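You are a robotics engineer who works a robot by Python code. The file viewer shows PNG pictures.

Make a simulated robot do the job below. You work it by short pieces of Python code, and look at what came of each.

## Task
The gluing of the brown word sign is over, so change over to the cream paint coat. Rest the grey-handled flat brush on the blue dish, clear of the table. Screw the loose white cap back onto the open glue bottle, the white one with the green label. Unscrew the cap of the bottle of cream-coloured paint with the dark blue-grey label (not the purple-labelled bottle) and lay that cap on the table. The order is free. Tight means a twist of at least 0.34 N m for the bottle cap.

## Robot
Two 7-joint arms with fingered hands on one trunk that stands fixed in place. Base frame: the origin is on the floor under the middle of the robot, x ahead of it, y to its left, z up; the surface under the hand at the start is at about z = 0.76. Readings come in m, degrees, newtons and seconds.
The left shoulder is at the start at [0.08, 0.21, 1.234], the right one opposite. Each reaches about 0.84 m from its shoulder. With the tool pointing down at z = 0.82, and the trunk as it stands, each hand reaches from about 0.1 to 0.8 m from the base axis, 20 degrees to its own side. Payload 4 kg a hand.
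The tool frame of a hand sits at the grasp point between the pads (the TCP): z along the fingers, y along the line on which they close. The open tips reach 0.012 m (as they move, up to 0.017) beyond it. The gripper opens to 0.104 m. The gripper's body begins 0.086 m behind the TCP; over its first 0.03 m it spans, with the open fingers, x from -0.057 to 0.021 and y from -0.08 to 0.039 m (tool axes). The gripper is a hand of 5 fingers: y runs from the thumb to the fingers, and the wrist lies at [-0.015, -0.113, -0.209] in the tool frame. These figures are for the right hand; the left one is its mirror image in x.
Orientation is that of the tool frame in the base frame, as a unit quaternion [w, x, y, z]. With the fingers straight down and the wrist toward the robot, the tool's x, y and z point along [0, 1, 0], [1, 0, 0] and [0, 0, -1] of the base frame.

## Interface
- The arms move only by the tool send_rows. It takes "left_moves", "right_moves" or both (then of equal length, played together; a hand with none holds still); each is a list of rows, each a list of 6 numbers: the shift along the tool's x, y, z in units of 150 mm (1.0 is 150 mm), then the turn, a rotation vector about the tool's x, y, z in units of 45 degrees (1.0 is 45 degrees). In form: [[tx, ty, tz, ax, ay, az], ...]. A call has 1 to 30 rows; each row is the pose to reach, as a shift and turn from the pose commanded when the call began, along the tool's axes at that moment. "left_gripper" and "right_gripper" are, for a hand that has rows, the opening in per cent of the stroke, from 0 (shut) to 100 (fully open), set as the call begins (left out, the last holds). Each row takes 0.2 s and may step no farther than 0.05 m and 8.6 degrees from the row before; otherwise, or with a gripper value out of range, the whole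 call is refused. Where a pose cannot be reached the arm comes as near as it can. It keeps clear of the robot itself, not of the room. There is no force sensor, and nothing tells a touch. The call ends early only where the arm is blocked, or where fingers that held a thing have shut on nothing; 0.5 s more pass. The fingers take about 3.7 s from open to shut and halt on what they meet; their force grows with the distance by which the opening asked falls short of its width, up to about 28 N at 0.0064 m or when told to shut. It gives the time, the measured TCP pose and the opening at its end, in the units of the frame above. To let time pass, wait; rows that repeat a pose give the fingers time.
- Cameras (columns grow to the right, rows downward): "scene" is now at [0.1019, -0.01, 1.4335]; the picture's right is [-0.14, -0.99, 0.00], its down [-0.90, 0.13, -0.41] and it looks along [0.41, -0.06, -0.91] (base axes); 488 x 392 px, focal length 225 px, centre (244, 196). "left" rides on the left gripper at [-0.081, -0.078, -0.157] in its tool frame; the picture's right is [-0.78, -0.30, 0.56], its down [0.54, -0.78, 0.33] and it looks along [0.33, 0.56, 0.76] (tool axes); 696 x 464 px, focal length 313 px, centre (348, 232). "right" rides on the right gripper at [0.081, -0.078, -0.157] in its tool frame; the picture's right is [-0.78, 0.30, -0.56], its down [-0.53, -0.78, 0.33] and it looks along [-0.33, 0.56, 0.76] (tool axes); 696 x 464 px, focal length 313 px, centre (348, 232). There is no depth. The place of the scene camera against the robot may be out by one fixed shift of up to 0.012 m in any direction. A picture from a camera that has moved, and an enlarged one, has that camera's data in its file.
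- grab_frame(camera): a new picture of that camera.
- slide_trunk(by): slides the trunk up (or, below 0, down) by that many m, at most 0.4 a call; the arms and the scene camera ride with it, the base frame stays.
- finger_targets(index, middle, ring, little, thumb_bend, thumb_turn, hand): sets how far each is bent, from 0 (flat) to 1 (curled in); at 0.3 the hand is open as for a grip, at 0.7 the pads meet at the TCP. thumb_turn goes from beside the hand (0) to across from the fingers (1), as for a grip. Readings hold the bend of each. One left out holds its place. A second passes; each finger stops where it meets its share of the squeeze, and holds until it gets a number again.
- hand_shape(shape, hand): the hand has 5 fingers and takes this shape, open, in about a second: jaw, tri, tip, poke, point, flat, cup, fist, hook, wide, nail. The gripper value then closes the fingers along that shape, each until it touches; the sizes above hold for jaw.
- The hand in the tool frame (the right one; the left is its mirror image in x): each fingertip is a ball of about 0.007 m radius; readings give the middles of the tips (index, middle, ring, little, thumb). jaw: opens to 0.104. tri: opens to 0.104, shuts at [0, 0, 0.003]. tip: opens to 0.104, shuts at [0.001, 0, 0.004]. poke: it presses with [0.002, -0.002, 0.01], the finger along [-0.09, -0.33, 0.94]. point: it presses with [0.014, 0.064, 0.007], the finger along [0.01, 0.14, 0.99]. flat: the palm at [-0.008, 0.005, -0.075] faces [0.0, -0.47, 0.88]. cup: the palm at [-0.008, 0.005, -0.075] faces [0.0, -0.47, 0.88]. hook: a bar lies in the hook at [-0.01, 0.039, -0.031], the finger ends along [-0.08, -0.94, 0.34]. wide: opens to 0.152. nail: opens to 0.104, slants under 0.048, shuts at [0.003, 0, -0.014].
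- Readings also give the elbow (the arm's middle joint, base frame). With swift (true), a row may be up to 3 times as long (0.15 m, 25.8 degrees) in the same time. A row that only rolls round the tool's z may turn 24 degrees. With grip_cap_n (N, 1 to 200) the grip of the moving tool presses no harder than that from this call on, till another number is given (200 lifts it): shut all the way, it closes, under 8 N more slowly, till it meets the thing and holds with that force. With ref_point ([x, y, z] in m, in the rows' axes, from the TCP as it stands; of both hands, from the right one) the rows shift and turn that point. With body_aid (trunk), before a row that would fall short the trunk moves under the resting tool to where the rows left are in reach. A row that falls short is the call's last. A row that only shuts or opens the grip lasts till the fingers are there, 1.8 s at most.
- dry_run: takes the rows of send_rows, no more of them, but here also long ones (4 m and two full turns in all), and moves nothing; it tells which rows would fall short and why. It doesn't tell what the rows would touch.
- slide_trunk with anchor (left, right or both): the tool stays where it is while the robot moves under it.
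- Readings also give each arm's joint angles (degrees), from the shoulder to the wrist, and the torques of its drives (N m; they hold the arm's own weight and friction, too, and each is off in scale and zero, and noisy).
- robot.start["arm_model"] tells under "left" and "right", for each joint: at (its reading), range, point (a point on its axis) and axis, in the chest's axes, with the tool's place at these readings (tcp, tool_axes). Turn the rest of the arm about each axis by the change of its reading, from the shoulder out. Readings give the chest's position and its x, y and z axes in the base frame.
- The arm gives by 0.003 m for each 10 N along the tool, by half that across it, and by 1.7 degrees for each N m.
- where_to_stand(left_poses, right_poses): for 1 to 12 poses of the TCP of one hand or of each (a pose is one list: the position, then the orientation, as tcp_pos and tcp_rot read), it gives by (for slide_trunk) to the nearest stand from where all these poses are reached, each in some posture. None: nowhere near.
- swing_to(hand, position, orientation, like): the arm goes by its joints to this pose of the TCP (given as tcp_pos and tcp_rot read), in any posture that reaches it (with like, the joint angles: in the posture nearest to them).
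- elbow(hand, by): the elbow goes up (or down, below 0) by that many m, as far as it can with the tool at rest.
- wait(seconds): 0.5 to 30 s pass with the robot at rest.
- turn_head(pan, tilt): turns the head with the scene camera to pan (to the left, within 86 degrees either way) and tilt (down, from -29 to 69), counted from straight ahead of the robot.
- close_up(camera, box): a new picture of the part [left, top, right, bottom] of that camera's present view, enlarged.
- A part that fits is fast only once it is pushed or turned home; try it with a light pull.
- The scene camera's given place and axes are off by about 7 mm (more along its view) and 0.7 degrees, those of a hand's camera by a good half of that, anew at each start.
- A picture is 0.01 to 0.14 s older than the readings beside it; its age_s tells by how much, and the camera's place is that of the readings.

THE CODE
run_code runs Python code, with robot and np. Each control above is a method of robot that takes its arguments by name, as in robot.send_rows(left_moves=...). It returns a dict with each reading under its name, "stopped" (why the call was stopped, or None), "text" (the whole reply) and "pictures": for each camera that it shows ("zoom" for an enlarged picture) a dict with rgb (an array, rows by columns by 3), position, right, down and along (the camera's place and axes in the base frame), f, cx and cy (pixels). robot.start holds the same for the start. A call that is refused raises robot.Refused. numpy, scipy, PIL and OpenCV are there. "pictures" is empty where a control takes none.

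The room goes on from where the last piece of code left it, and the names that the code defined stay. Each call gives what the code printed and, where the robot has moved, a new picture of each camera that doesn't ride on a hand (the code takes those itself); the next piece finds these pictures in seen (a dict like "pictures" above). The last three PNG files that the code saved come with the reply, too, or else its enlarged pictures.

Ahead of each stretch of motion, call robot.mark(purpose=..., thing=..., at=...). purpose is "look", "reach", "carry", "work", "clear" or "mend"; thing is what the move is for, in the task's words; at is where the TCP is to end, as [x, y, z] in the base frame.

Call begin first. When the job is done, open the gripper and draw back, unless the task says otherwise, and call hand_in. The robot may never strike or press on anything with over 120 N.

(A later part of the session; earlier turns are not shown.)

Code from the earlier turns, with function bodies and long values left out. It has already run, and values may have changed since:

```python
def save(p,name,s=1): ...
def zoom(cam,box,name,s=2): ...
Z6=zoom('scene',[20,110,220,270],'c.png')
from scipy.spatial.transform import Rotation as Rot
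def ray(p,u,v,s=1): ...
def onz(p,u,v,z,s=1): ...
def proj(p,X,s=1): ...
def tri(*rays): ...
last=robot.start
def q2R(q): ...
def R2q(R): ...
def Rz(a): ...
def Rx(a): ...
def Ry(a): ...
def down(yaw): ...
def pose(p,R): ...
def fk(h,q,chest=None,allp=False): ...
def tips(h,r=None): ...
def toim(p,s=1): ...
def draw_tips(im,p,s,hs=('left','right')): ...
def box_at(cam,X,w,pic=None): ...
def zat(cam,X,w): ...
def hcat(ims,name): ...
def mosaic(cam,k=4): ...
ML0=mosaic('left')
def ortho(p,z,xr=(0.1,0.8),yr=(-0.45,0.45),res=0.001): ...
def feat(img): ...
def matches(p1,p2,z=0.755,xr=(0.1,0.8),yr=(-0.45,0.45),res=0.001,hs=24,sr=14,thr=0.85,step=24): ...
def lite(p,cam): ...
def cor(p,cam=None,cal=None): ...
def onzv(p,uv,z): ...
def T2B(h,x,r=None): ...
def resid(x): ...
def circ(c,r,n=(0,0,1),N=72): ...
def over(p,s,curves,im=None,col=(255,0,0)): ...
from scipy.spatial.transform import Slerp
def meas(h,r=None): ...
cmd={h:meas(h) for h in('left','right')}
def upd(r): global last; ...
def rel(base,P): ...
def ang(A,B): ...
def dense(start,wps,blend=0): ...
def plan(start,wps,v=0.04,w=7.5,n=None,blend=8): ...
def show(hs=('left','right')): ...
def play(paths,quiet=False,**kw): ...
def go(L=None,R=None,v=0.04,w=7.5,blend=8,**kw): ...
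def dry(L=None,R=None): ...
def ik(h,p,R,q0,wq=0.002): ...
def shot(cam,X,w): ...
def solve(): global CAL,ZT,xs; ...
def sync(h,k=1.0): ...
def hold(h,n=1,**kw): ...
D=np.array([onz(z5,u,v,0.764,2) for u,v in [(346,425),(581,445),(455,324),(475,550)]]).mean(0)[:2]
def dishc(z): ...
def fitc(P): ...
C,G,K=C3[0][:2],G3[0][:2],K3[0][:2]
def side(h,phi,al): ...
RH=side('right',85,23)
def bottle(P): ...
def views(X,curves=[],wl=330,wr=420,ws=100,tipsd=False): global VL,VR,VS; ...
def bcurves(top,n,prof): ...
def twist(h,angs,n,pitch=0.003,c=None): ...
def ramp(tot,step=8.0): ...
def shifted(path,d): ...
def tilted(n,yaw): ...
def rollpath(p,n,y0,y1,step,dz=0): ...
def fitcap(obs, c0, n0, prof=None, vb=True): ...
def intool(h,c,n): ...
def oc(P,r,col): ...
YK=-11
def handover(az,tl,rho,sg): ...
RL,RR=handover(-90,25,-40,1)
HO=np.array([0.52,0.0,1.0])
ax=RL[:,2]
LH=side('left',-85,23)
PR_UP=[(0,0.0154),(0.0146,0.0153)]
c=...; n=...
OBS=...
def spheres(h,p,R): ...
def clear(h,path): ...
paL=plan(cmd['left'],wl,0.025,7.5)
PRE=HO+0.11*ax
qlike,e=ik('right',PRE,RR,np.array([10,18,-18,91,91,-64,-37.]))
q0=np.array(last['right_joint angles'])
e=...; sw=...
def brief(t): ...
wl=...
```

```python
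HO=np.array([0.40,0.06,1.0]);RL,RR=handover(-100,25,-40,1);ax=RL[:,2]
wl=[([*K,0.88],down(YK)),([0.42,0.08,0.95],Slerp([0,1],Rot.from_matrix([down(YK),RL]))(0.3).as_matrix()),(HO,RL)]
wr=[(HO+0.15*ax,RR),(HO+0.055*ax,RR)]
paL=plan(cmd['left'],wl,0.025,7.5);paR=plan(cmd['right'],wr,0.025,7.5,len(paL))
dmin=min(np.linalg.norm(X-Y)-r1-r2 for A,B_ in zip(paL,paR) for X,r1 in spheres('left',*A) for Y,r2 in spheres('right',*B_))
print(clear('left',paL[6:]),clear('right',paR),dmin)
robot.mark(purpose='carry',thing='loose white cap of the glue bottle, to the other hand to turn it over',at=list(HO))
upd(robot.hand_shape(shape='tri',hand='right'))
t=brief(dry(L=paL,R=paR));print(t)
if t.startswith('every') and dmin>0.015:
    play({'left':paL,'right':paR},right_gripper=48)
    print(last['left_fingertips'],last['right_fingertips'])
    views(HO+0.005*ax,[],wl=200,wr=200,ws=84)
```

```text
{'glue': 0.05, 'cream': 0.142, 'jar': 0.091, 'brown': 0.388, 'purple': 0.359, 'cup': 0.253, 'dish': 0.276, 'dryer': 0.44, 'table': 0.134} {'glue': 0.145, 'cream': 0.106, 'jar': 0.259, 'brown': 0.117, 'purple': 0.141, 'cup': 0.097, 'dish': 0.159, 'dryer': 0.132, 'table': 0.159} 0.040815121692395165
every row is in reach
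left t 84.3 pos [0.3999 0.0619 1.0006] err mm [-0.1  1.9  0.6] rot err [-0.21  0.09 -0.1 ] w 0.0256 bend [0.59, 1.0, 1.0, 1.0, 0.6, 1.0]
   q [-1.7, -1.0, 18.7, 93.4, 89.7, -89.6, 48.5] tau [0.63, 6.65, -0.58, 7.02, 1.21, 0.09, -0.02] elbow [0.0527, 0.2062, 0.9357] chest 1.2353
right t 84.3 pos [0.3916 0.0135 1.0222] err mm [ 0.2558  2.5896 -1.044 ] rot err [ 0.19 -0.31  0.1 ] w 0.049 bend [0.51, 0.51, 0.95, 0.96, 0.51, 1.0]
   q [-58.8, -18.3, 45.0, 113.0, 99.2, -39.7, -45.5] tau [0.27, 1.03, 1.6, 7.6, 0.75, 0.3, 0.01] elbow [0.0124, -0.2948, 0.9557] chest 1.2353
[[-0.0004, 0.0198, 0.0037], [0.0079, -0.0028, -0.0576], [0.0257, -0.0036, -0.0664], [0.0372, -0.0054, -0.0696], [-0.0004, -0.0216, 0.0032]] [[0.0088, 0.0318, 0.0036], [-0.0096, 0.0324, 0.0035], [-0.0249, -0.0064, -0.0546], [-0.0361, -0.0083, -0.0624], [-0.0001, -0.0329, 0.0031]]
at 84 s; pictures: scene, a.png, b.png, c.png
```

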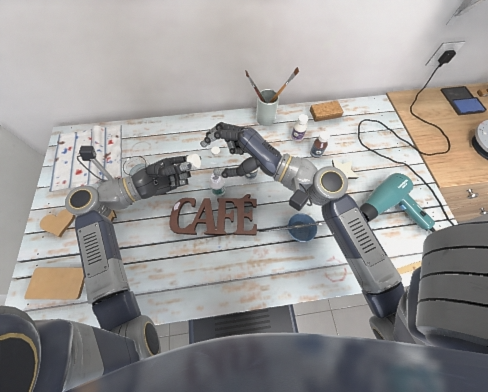

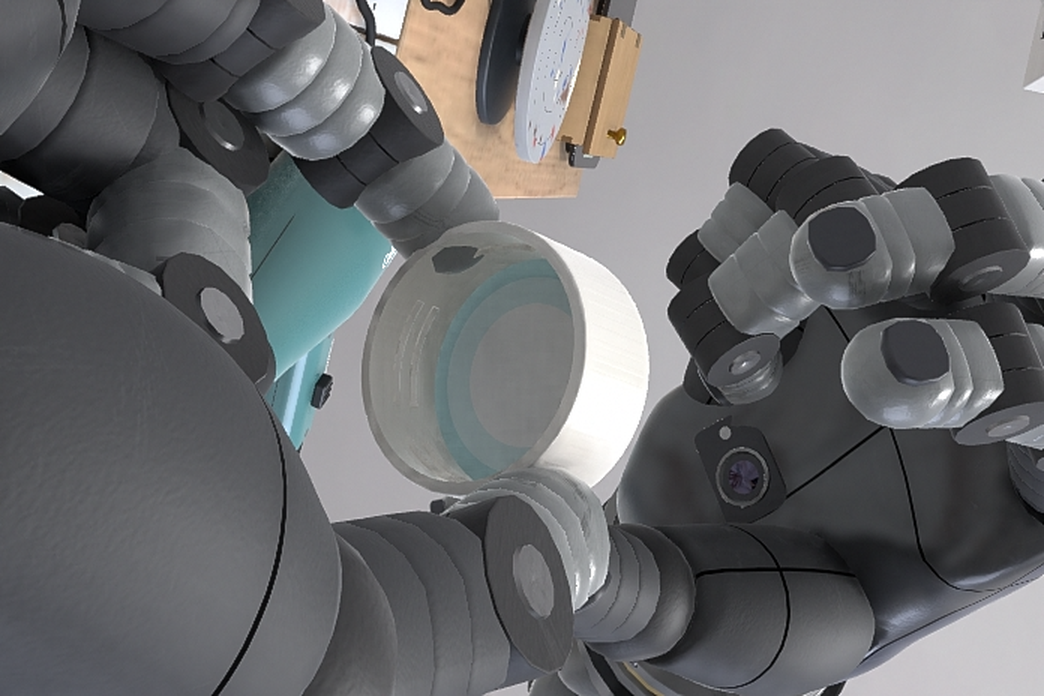

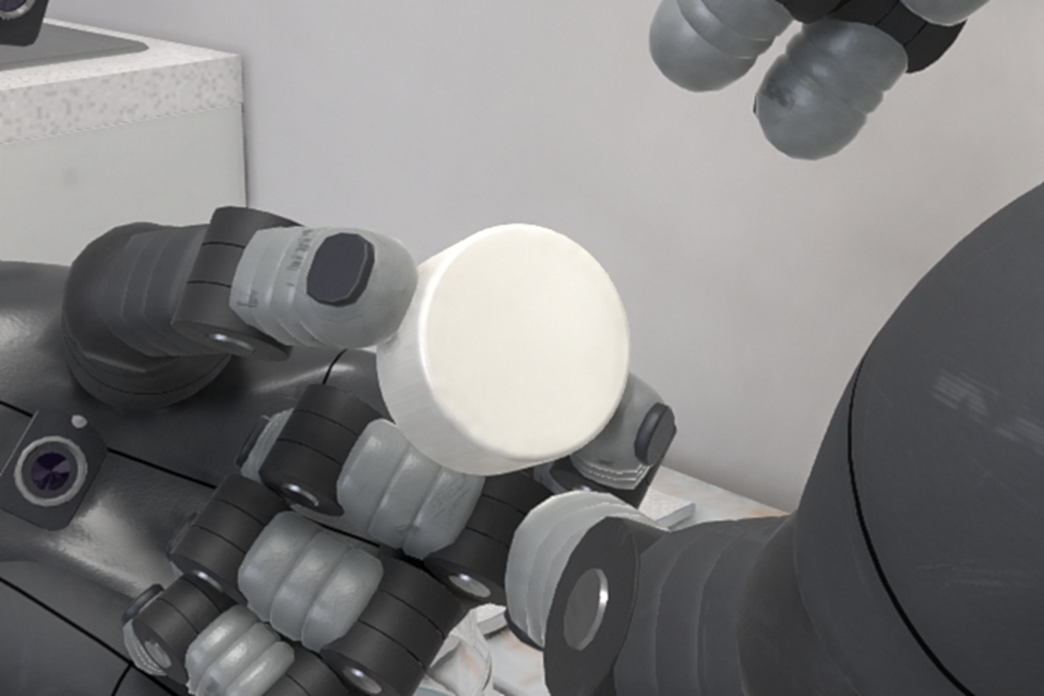

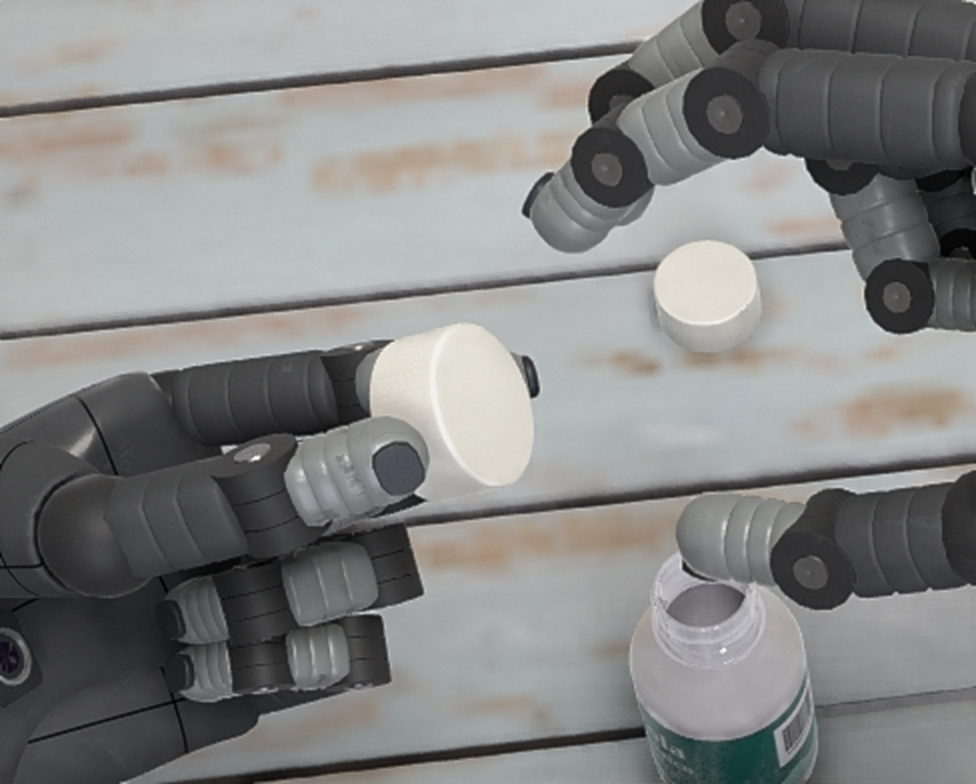

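```python
PR=[(0.0004,0.0152),(0.015,0.0154)]
oL=[(VL,1.5,1,[(362,365),(385,290),(425,245),(490,222),(545,238),(578,282),(587,335),(572,405),(375,432),(420,485)]),(VL,1.5,0,[(650,368),(632,305),(635,445)])]
oR=[(VR,1.5,0,[(525,223),(590,252),(622,300),(630,350),(610,418),(560,456),(480,233),(421,330),(440,405),(500,455)]),(VR,1.5,1,[(377,362),(392,418),(430,460),(475,475)])]
oS=[(VS,2,0,[(465,323),(505,348),(530,400),(533,445),(515,482),(435,380),(450,445)]),(VS,2,1,[(370,385),(380,352)])]
for o in(oL,oR,oS,oR+oS,oL+oR+oS):
    c,n=fitcap(o,HO+0.012*ax,ax,PR);print('  L',intool('left',c,n),'R',intool('right',c,n))
print(ax)
```

```text
rms mm 0.19 c [0.3973 0.0514 1.0059] n [-0.2066 -0.8743  0.4393]
  L (array([ 0.0003, -0.0006,  0.012 ]), array([ 0.0208, -0.0485,  0.9986])) R (array([0.0015, 0.0003, 0.0416]), array([ 0.0544, -0.0148, -0.9984]))
rms mm 0.1 c [0.3963 0.0474 1.0065] n [-0.1757 -0.8837  0.4338]
  L (array([ 0.0014, -0.0001,  0.0159]), array([ 0.0052, -0.0197,  0.9998])) R (array([ 0.001 , -0.0008,  0.0377]), array([ 0.0255,  0.0006, -0.9997]))
rms mm 0.12 c [0.3947 0.0494 1.0124] n [-0.1693 -0.8874  0.4288]
  L (array([-0.0019, -0.0055,  0.017 ]), array([ 0.005 , -0.0107,  0.9999])) R (array([0.0064, 0.0026, 0.0367]), array([ 0.0165,  0.0007, -0.9999]))
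rms mm 0.38 c [0.3991 0.0506 1.005 ] n [-0.184  -0.879   0.4398]
  L (array([-0.0002,  0.0015,  0.0121]), array([ 0.0058, -0.0309,  0.9995])) R (array([-0.0006,  0.0008,  0.0416]), array([ 0.0367,  0.0001, -0.9993]))
rms mm 0.49 c [0.3984 0.0502 1.0056] n [-0.1604 -0.8846  0.4378]
  L (array([0.    , 0.0007, 0.0128]), array([-0.008 , -0.0108,  0.9999])) R (array([0.0002, 0.0006, 0.0409]), array([ 0.0165,  0.0137, -0.9998]))
[-0.1574 -0.8925  0.4226]
at 84 s; pictures: none, as the robot has not moved
```

```python
def local(h,d,rv=(0,0,0)):
    p,R=cmd[h];return (p+R@np.array(d),R@Rot.from_rotvec(np.radians(rv)).as_matrix())
T=local('right',[0.0002,0.0006,0.0448],[0,-1.2,0])
robot.mark(purpose='reach',thing='loose white cap of the glue bottle',at=list(T[0]))
pa=plan(cmd['right'],[T],0.012);print(brief(dry(R=pa)))
play({'right':pa})
views(HO+0.005*ax,[],wl=200,wr=200,ws=84)
```

```text
every row is in reach
right t 86.5 pos [0.3986 0.0519 1.0038] err mm [-0.0668  0.7995 -1.0438] rot err [0.1  0.2  0.07] w 0.049 bend [0.51, 0.51, 0.95, 0.96, 0.51, 1.0]
   q [-60.8, -14.5, 39.7, 109.2, 94.7, -33.0, -46.7] tau [0.96, 0.99, 1.45, 7.51, 0.77, 0.12, -0.09] elbow [0.022, -0.2818, 0.9461] chest 1.2353
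at 87 s; pictures: scene, a.png, b.png, c.png
```

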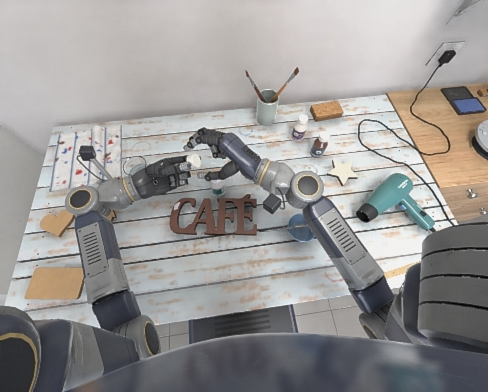

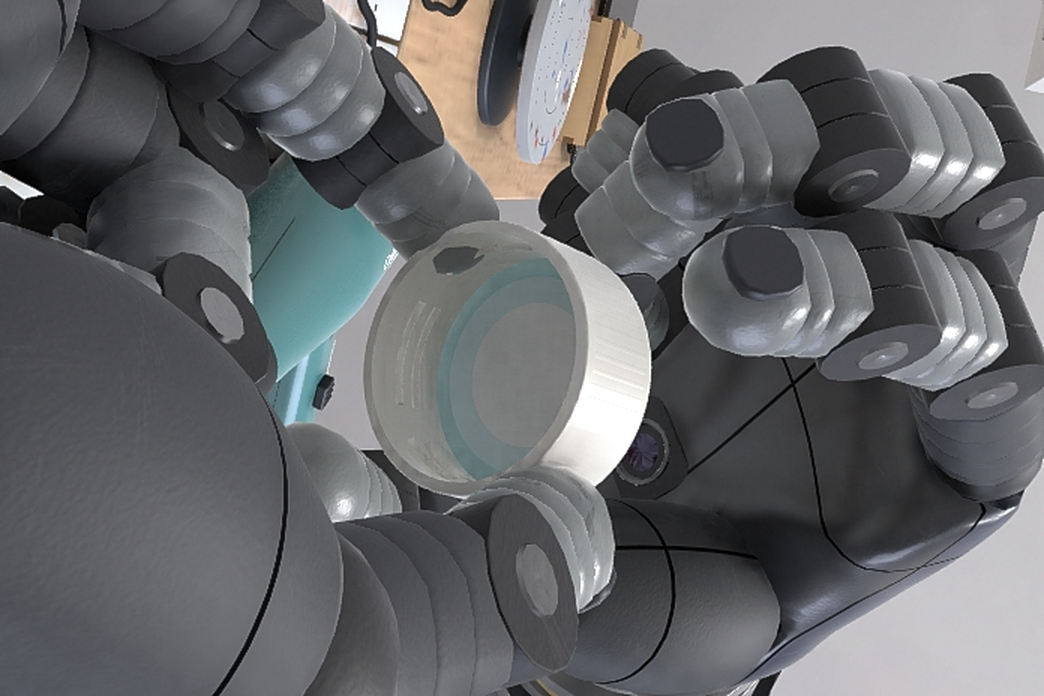

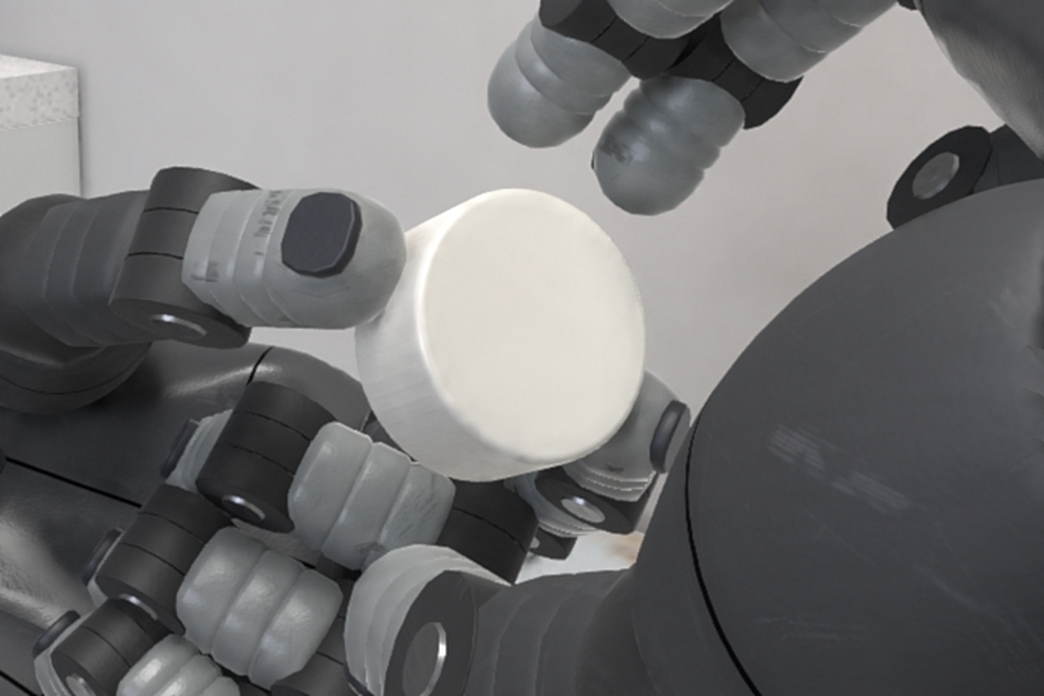

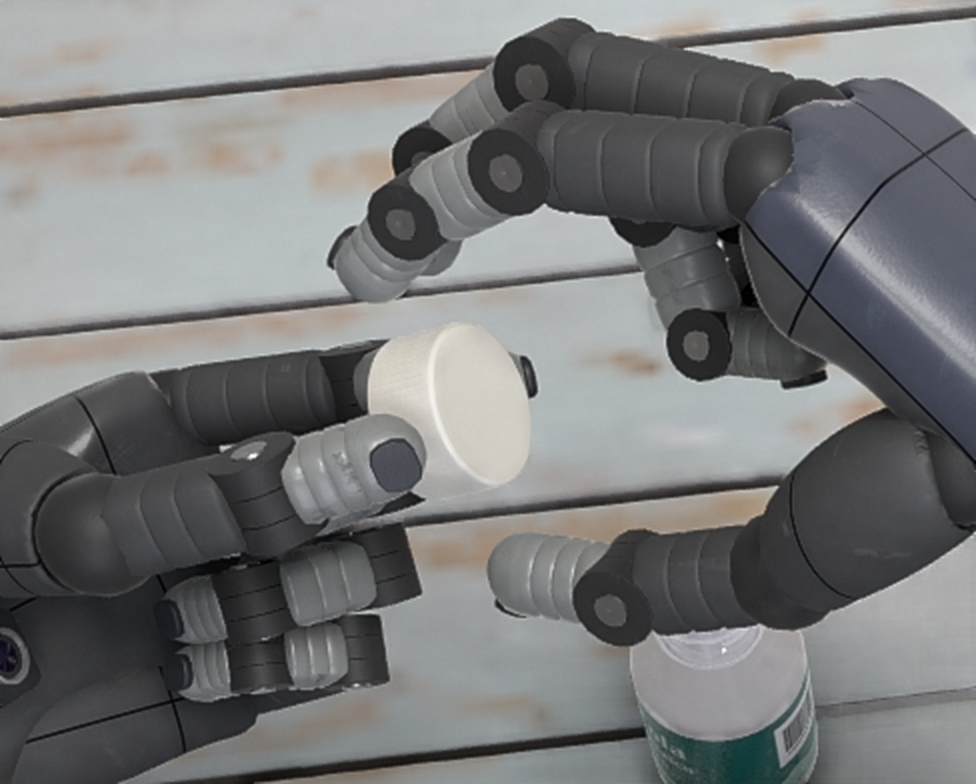

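```python
oR=[(VR,1.5,0,[(515,188),(585,215),(630,275),(645,345),(622,425),(565,463),(420,300),(440,385),(500,452)]),(VR,1.5,1,[(356,345),(372,408),(415,460),(470,481)])]
c,n=fitcap(oR,HO+0.012*ax,ax,PR);print(intool('right',c,n))
hold('right',2,right_gripper=0,grip_cap_n=12)
print(last['right_fingertips'])
views(HO+0.005*ax,[],wl=200,wr=200,ws=84)
```

```text
rms mm 0.16 c [0.3972 0.0489 1.007 ] n [-0.1539 -0.8932  0.4225]
(array([ 0.0016,  0.0006, -0.0043]), array([-0.0208,  0.0013, -0.9998]))
right t 88.6 pos [0.3987 0.0521 1.0037] err mm [ 0.0332  0.9995 -1.1438] rot err [0.1  0.2  0.07] w 0.0253 bend [0.59, 0.61, 1.0, 1.0, 0.6, 1.0]
   q [-60.8, -14.4, 39.7, 109.1, 94.7, -33.0, -46.7] tau [0.32, 1.36, 1.45, 7.76, 0.7, 0.05, -0.07] elbow [0.022, -0.2818, 0.9461] chest 1.2353
[[0.0095, 0.0206, 0.0031], [-0.0092, 0.0189, 0.0027], [-0.0247, -0.0069, -0.0628], [-0.036, -0.0075, -0.0677], [-0.0001, -0.0195, 0.0028]]
at 89 s; pictures: scene, a.png, b.png, c.png
```

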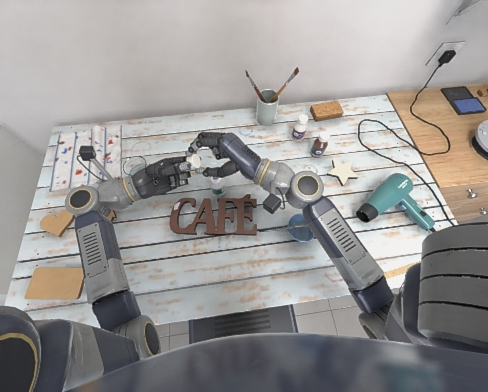

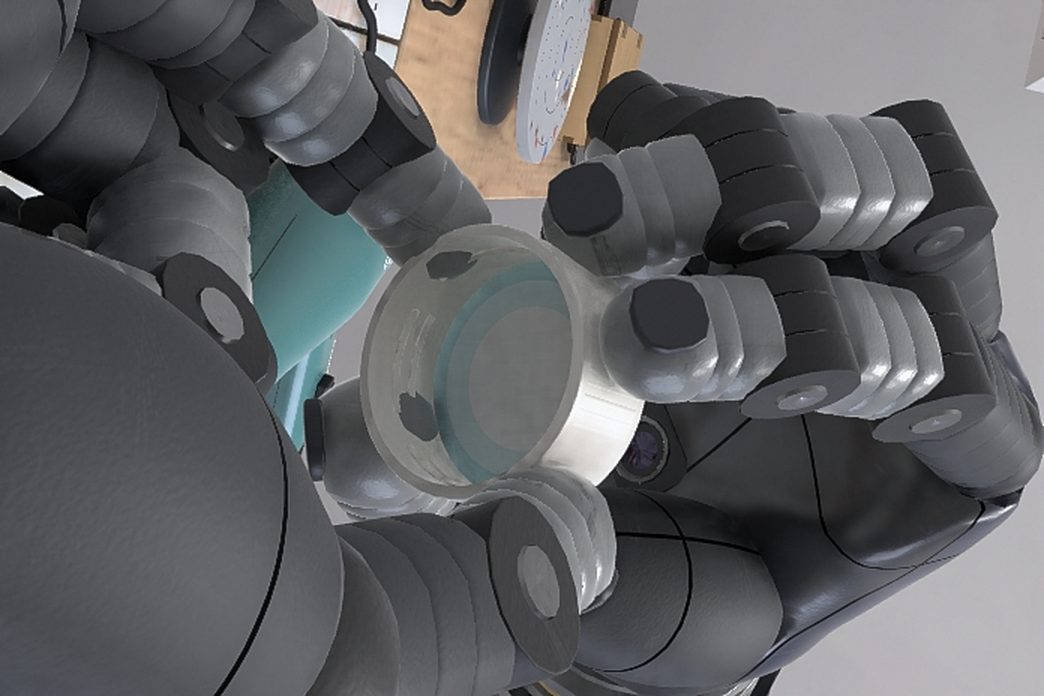

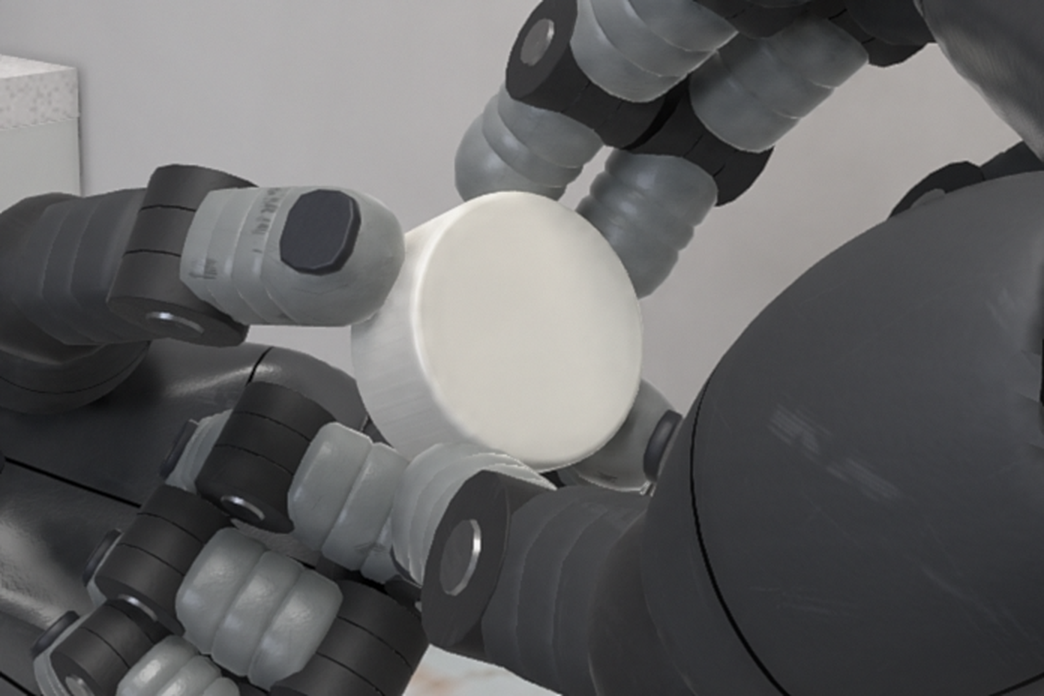

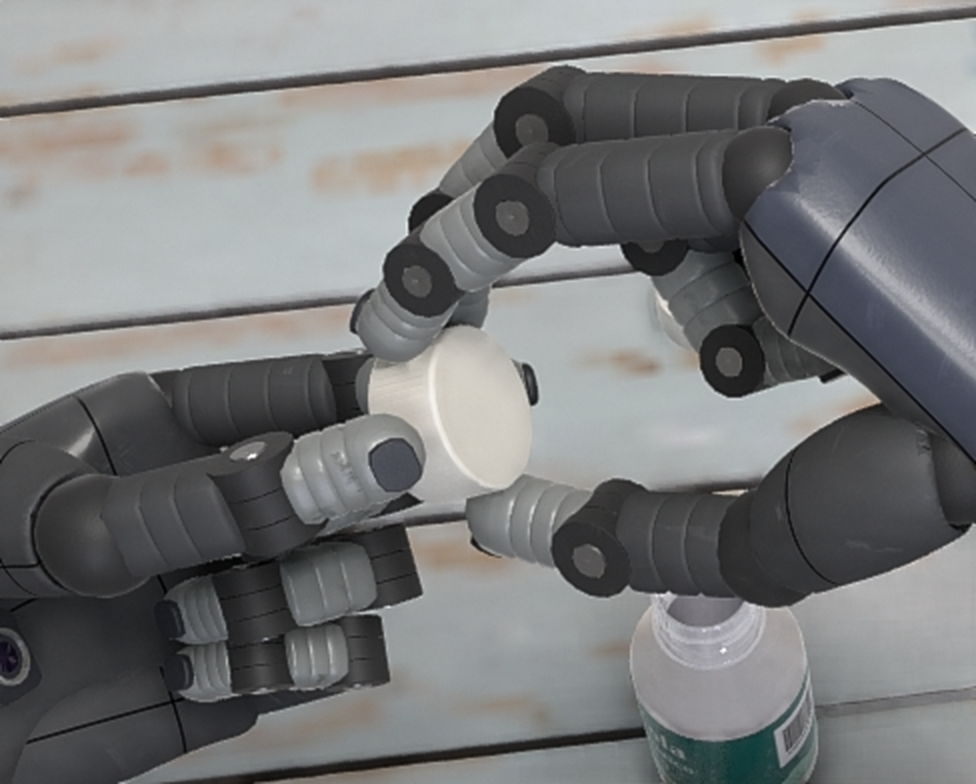

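```python
robot.mark(purpose='clear',thing='loose white cap of the glue bottle',at=list(HO-0.05*ax))
hold('left',1,left_gripper=52)
go(L=[local('left',[0,0,-0.05])],v=0.02,left_gripper=80)
robot.mark(purpose='reach',thing='glue bottle',at=[*G,0.809])
upd(robot.hand_shape(shape='jaw',hand='left'))
views(HO+0.005*ax,[],wl=200,wr=200,ws=84)
for phi in(-85,-75):
    LH=side('left',phi,23);PHL=np.array([*G,0.809])-0.001*LH[:,2]
    wl=[(PHL-0.075*LH[:,2]+[0,0,0.04],LH),(PHL-0.045*LH[:,2],LH),(PHL,LH)]
    print(phi,clear('left',plan(cmd['left'],wl,0.01)[:-5]))
print(tri(ray(cor(Z6,'scene'),570,275,2),ray(cor(ML0),383*4,398*4)))
```

```text
left t 90.8 pos [0.4    0.0614 1.001 ] err mm [0.  1.4 1. ] rot err [-0.03 -0.   -0.09] w 0.0533 bend [0.49, 0.93, 0.95, 0.96, 0.5, 1.0]
   q [-1.7, -1.0, 18.6, 93.6, 89.6, -89.5, 48.6] tau [-0.08, 5.68, -0.78, 7.8, 1.19, 0.22, 0.04] elbow [0.0557, 0.2056, 0.9327] chest 1.2353
left t 91.9 pos [0.4077 0.1078 0.9806] err mm [-0.1689  3.1731  1.7309] rot err [-0.03 -0.   -0.09] w 0.0843 bend [0.37, 0.93, 0.95, 0.96, 0.38, 0.99]
   q [3.4, 3.4, 23.2, 85.8, 87.8, -99.1, 44.8] tau [0.49, 7.44, -0.65, 7.2, 1.11, 0.03, 0.05] elbow [0.0788, 0.1991, 0.9332] chest 1.2353
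-85 {'glue': 0.01, 'cream': 0.115, 'jar': 0.025, 'brown': 0.369, 'purple': 0.344, 'cup': 0.254, 'dish': 0.24, 'dryer': 0.424, 'table': 0.021}
-75 {'glue': 0.011, 'cream': 0.122, 'jar': 0.043, 'brown': 0.376, 'purple': 0.351, 'cup': 0.263, 'dish': 0.233, 'dryer': 0.418, 'table': 0.022}
(array([0.5043, 0.2434, 0.8577]), [0.002631447264433584, 0.002631447264433402])
at 93 s; pictures: scene, a.png, b.png, c.png
```

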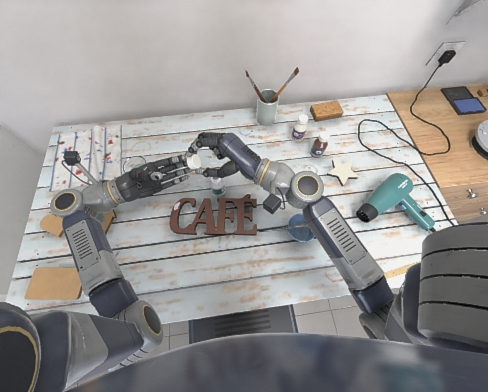

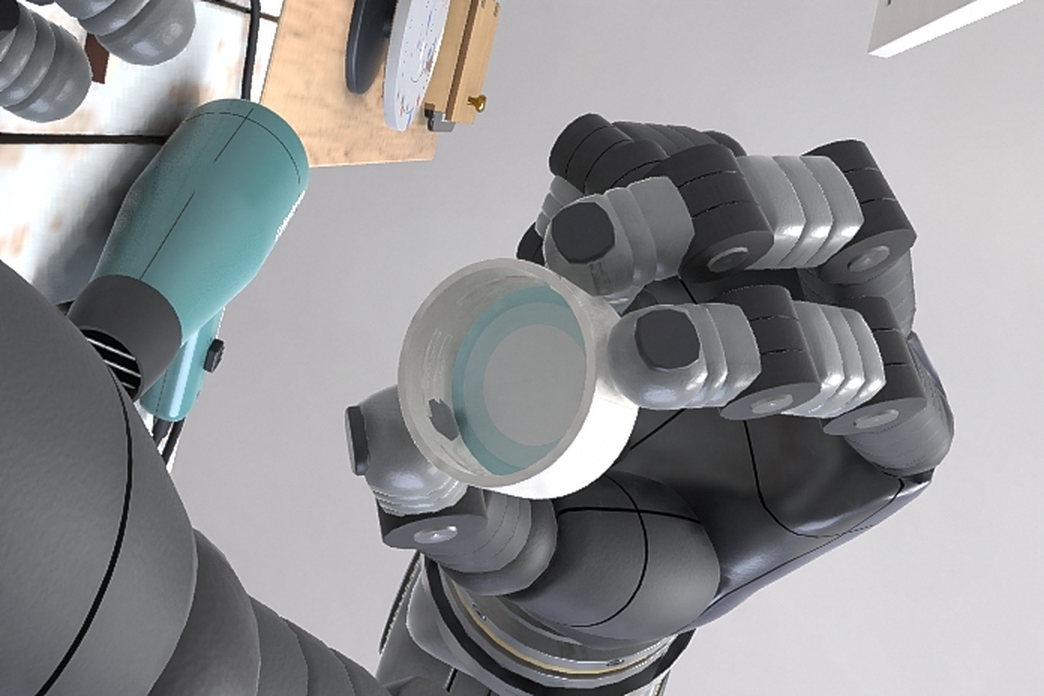

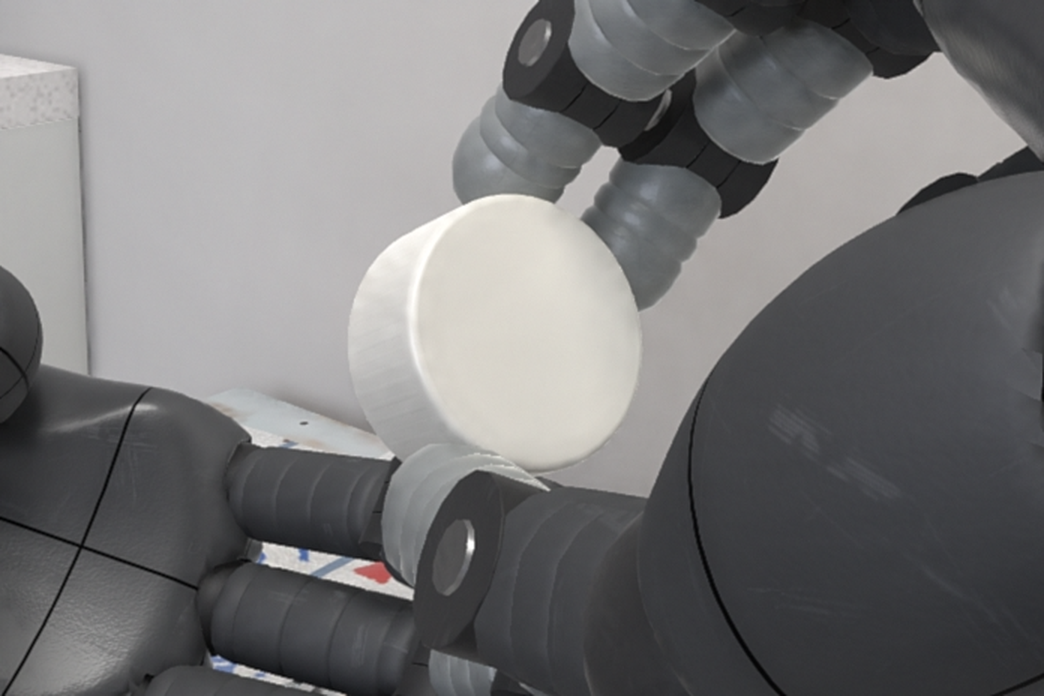

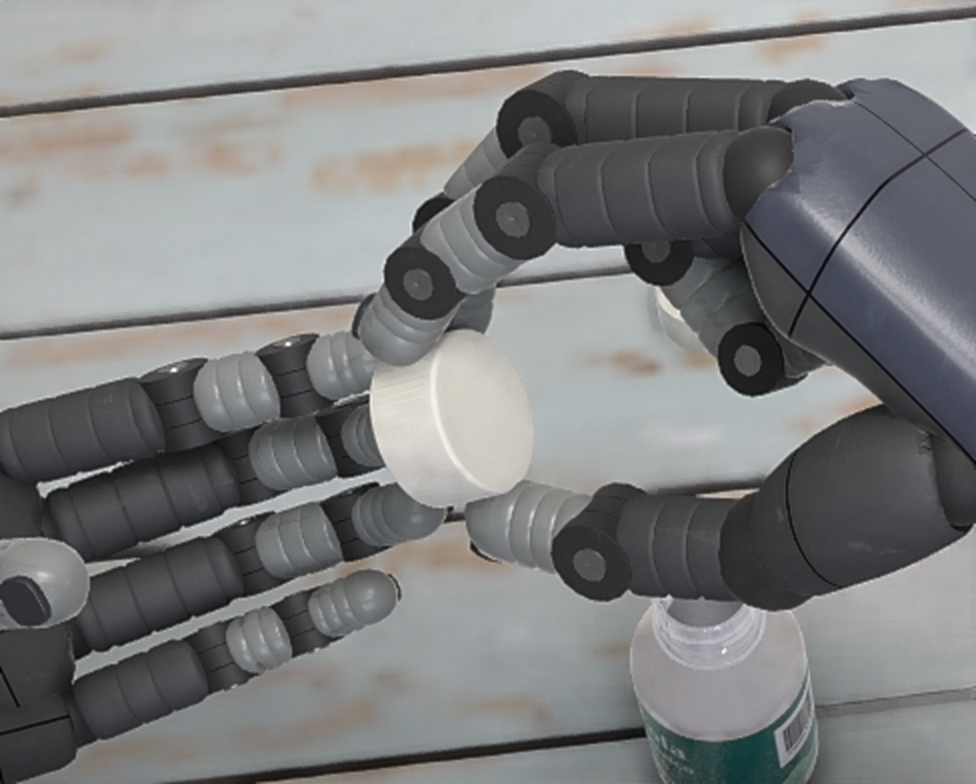

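```python
oR=[(VR,1.5,0,[(515,194),(580,221),(625,280),(641,350),(620,428),(565,467),(413,305),(432,392)]),(VR,1.5,1,[(348,345),(360,400),(380,435),(358,290),(385,250)])]
oL=[(VL,1.5,1,[(398,375),(412,320),(450,275),(505,258),(560,278),(597,355),(580,425),(545,468),(490,488),(440,469),(410,430)]),(VL,1.5,0,[(545,499),(590,484),(625,445)])]
for o in(oL,oR,oL+oR):
    c,n=fitcap(o,HO+0.012*ax,ax,PR);print('  R',intool('right',c,n))
REFR=VR
cmd['left']=(cmd['left'][0]+[0,0.0015,0.0005],cmd['left'][1])
LH=side('left',-80,23);PHL=np.array([*G,0.809])-0.001*LH[:,2]
wl=[(PHL-0.075*LH[:,2]+[0,0,0.04],LH),(PHL-0.045*LH[:,2],LH),(PHL,LH)]
YR=130
wr=[([0.43,0.01,0.97],Slerp([0,1],Rot.from_matrix([cmd['right'][1],down(YR)]))(0.7).as_matrix()),([*G,0.92],down(YR)),([*G,0.895],down(YR))]
paL=plan(cmd['left'],wl,0.02,7.5);paR=plan(cmd['right'],wr,0.02,7.5,len(paL))
dmin=min(np.linalg.norm(X-Y)-r1-r2 for A,B_ in zip(paL,paR) for X,r1 in spheres('left',*A) for Y,r2 in spheres('right',*B_))
print(len(paL),clear('left',paL),clear('right',paR),dmin)
print(brief(dry(L=paL+[paL[-1]]*4,R=paR+[([*G,0.855],down(y)) for y in (YR,80,30,-15)])))
```

```text
rms mm 0.12 c [0.3964 0.0534 1.0076] n [-0.1834 -0.8742  0.4496]
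  R (array([ 0.0044,  0.0014, -0.0008]), array([ 0.0231,  0.0026, -0.9997]))
rms mm 0.13 c [0.3965 0.0491 1.0065] n [-0.1637 -0.8875  0.4308]
  R (array([ 0.0019, -0.0001, -0.0041]), array([-0.0071,  0.0005, -1.    ]))
rms mm 0.27 c [0.3956 0.0483 1.0069] n [-0.1774 -0.8878  0.4246]
  R (array([ 0.0025, -0.0006, -0.0052]), array([-0.0011, -0.0134, -0.9999]))
16 {'glue': -0.005, 'cream': 0.082, 'jar': 0.034, 'brown': 0.336, 'purple': 0.313, 'cup': 0.23, 'dish': 0.208, 'dryer': 0.386, 'table': 0.004} {'glue': 0.028, 'cream': 0.069, 'jar': 0.142, 'brown': 0.209, 'purple': 0.231, 'cup': 0.141, 'dish': 0.148, 'dryer': 0.209, 'table': 0.12} 0.04187922154525438
every row is in reach
at 93 s; pictures: scene
```

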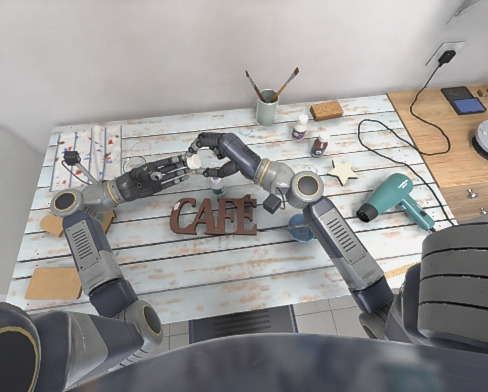

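```python
robot.mark(purpose='carry',thing='loose white cap onto the glue bottle, left hand round the bottle',at=[*G,0.895])
paL=plan(cmd['left'],wl,0.012,7.5,21);paR=plan(cmd['right'],wr,0.02,7.5,21)
play({'left':paL,'right':paR},left_gripper=64)
print(last['left_fingertips']);print([l for l in last['text'].split('\n') if 'allow' in l])
GP=[(0,0.0128),(0.039,0.0224),(0.088,0.0224)]
views([*G,0.85],bcurves([*G,0.8516],[0,0,1],GP),wl=400,wr=330,ws=130,tipsd=True)
```

```text
left t 97.5 pos [0.4436 0.0255 0.8091] err mm [ 0.5606  2.181  -0.2907] rot err [-0.13 -0.07 -0.23] w 0.0671 bend [0.44, 0.44, 0.44, 0.45, 0.45, 0.99]
   q [-5.7, -11.0, 2.5, 84.8, 81.8, -36.1, -17.2] tau [0.33, 4.94, -0.79, 8.68, 0.6, 0.09, -0.01] elbow [0.0038, 0.2172, 0.9433] chest 1.2328
right t 97.5 pos [0.4435 0.0233 0.8937] err mm [ 0.3008  0.8875 -1.3   ] rot err [-0.19  0.18 -0.01] w 0.026 bend [0.6, 0.62, 1.0, 1.0, 0.59, 1.0]
   q [-10.3, 44.0, -16.6, 63.2, 50.5, -111.0, -91.6] tau [0.86, 13.0, 2.47, 6.32, 0.8, -0.04, 0.01] elbow [0.27, -0.1818, 1.0023] chest 1.2328
[[-0.0064, 0.0406, 0.0044], [0.0104, 0.041, 0.0044], [0.0271, 0.0404, -0.0004], [0.0433, 0.0433, -0.0131], [0.0, -0.0416, 0.0026]]
["left joints allow a turn about the tool's z of: [140.0, 0.0]", "right joints allow a turn about the tool's z of: [280.0, -100.0]"]
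at 98 s; pictures: scene, a.png, b.png, c.png
```

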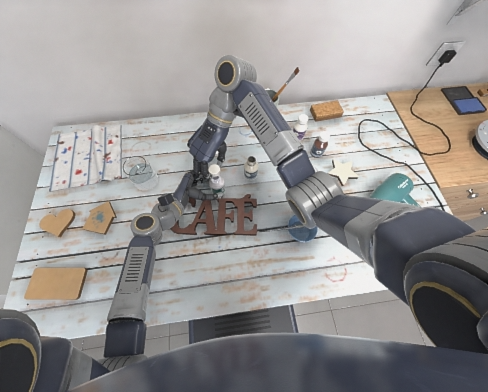

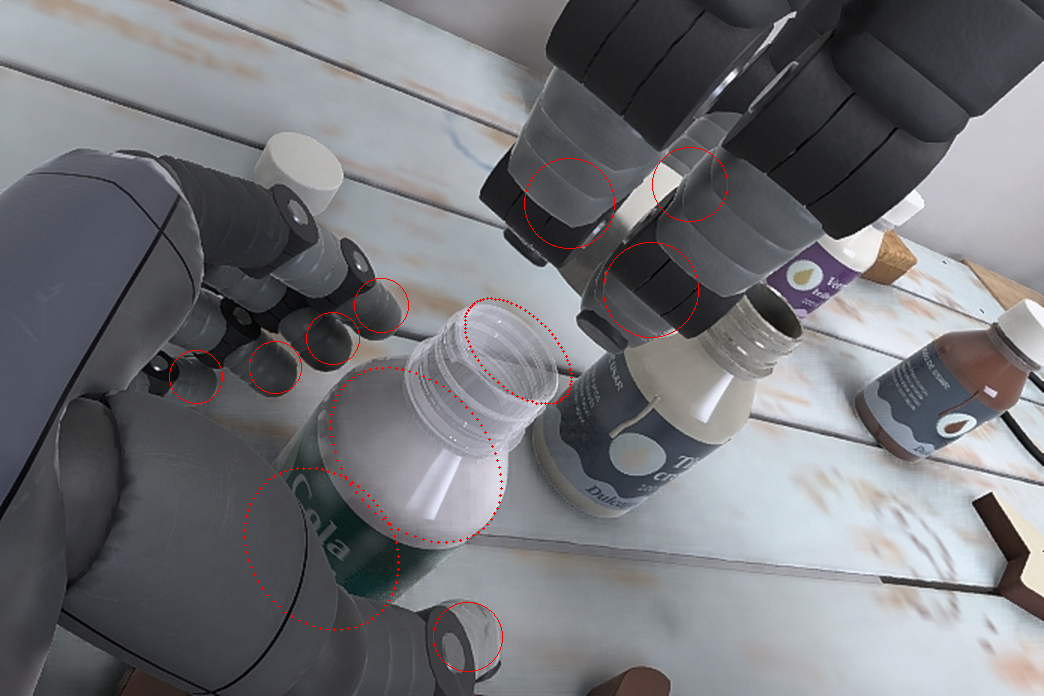

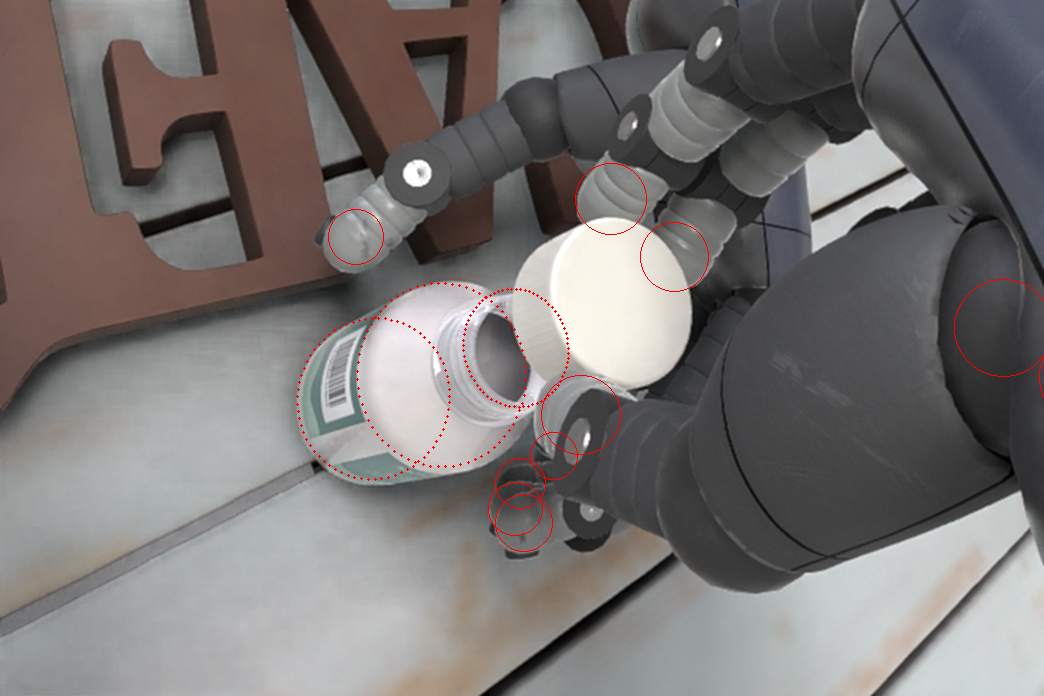

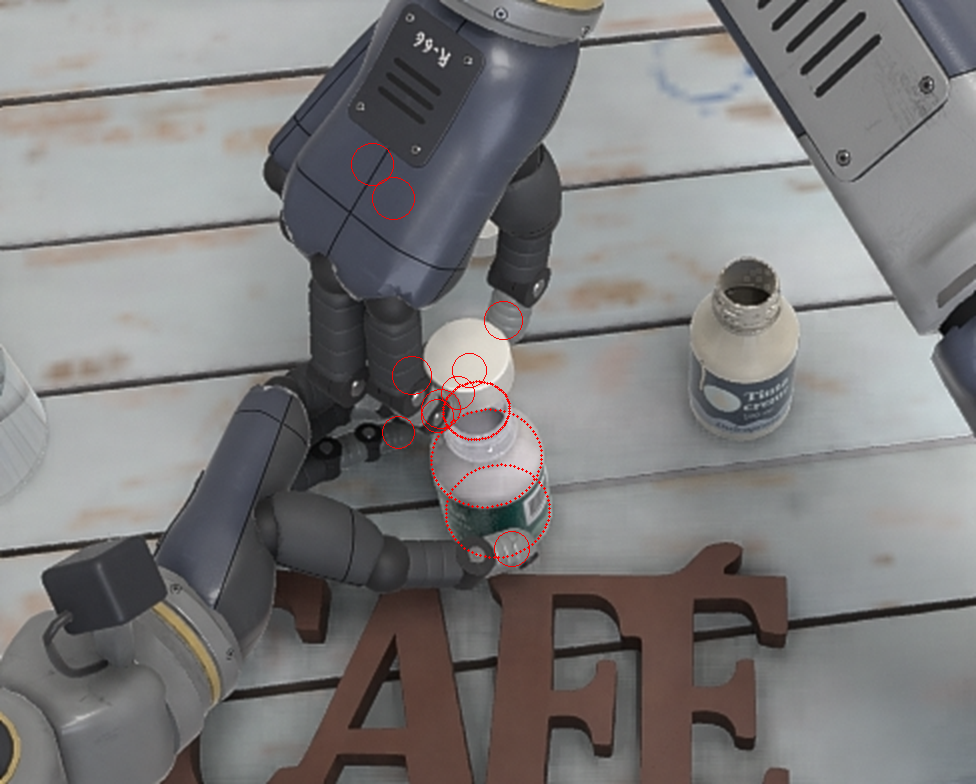

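```python
g0R=shot('right',[*G,0.825],150);g0S=shot('scene',[*G,0.825],82);g0L=shot('left',[*G,0.83],240)
robot.mark(purpose='reach',thing='glue bottle',at=list(PHL))
cmd['left']=(cmd['left'][0]+[0,0.0015,0],cmd['left'][1])
play({'left':[(PHL,LH)]*9},left_gripper=0,grip_cap_n=200)
print(last['left_fingertips'])
g1R=shot('right',[*G,0.825],150);g1S=shot('scene',[*G,0.825],82);g1L=shot('left',[*G,0.83],240)
cv=bcurves([*G,0.8516],[0,0,1],GP)
hcat([over(g0R,1.2,cv),over(g1R,1.2,cv)],'a.png');hcat([over(g0S,1.6,cv),over(g1S,1.6,cv)],'b.png');hcat([over(g0L,1.2,cv),over(g1L,1.2,cv)],'c.png')
```

```text
left t 99.5 pos [0.4439 0.0232 0.8087] err mm [ 0.8606 -0.119  -0.6907] rot err [-0.02  0.06 -0.21] w 0.0349 bend [0.56, 0.55, 0.58, 0.6, 0.55, 1.0]
   q [-5.8, -11.1, 2.3, 85.0, 81.7, -35.7, -17.0] tau [0.17, 4.64, -0.9, 8.86, 0.63, 0.04, 0.05] elbow [0.0038, 0.2172, 0.9433] chest 1.2328
[[-0.0062, 0.0241, 0.0039], [0.011, 0.0258, 0.0039], [0.0279, 0.0232, -0.0005], [0.0429, 0.0227, -0.0119], [-0.0007, -0.0277, 0.0027]]
at 100 s; pictures: scene, a.png, b.png, c.png
```

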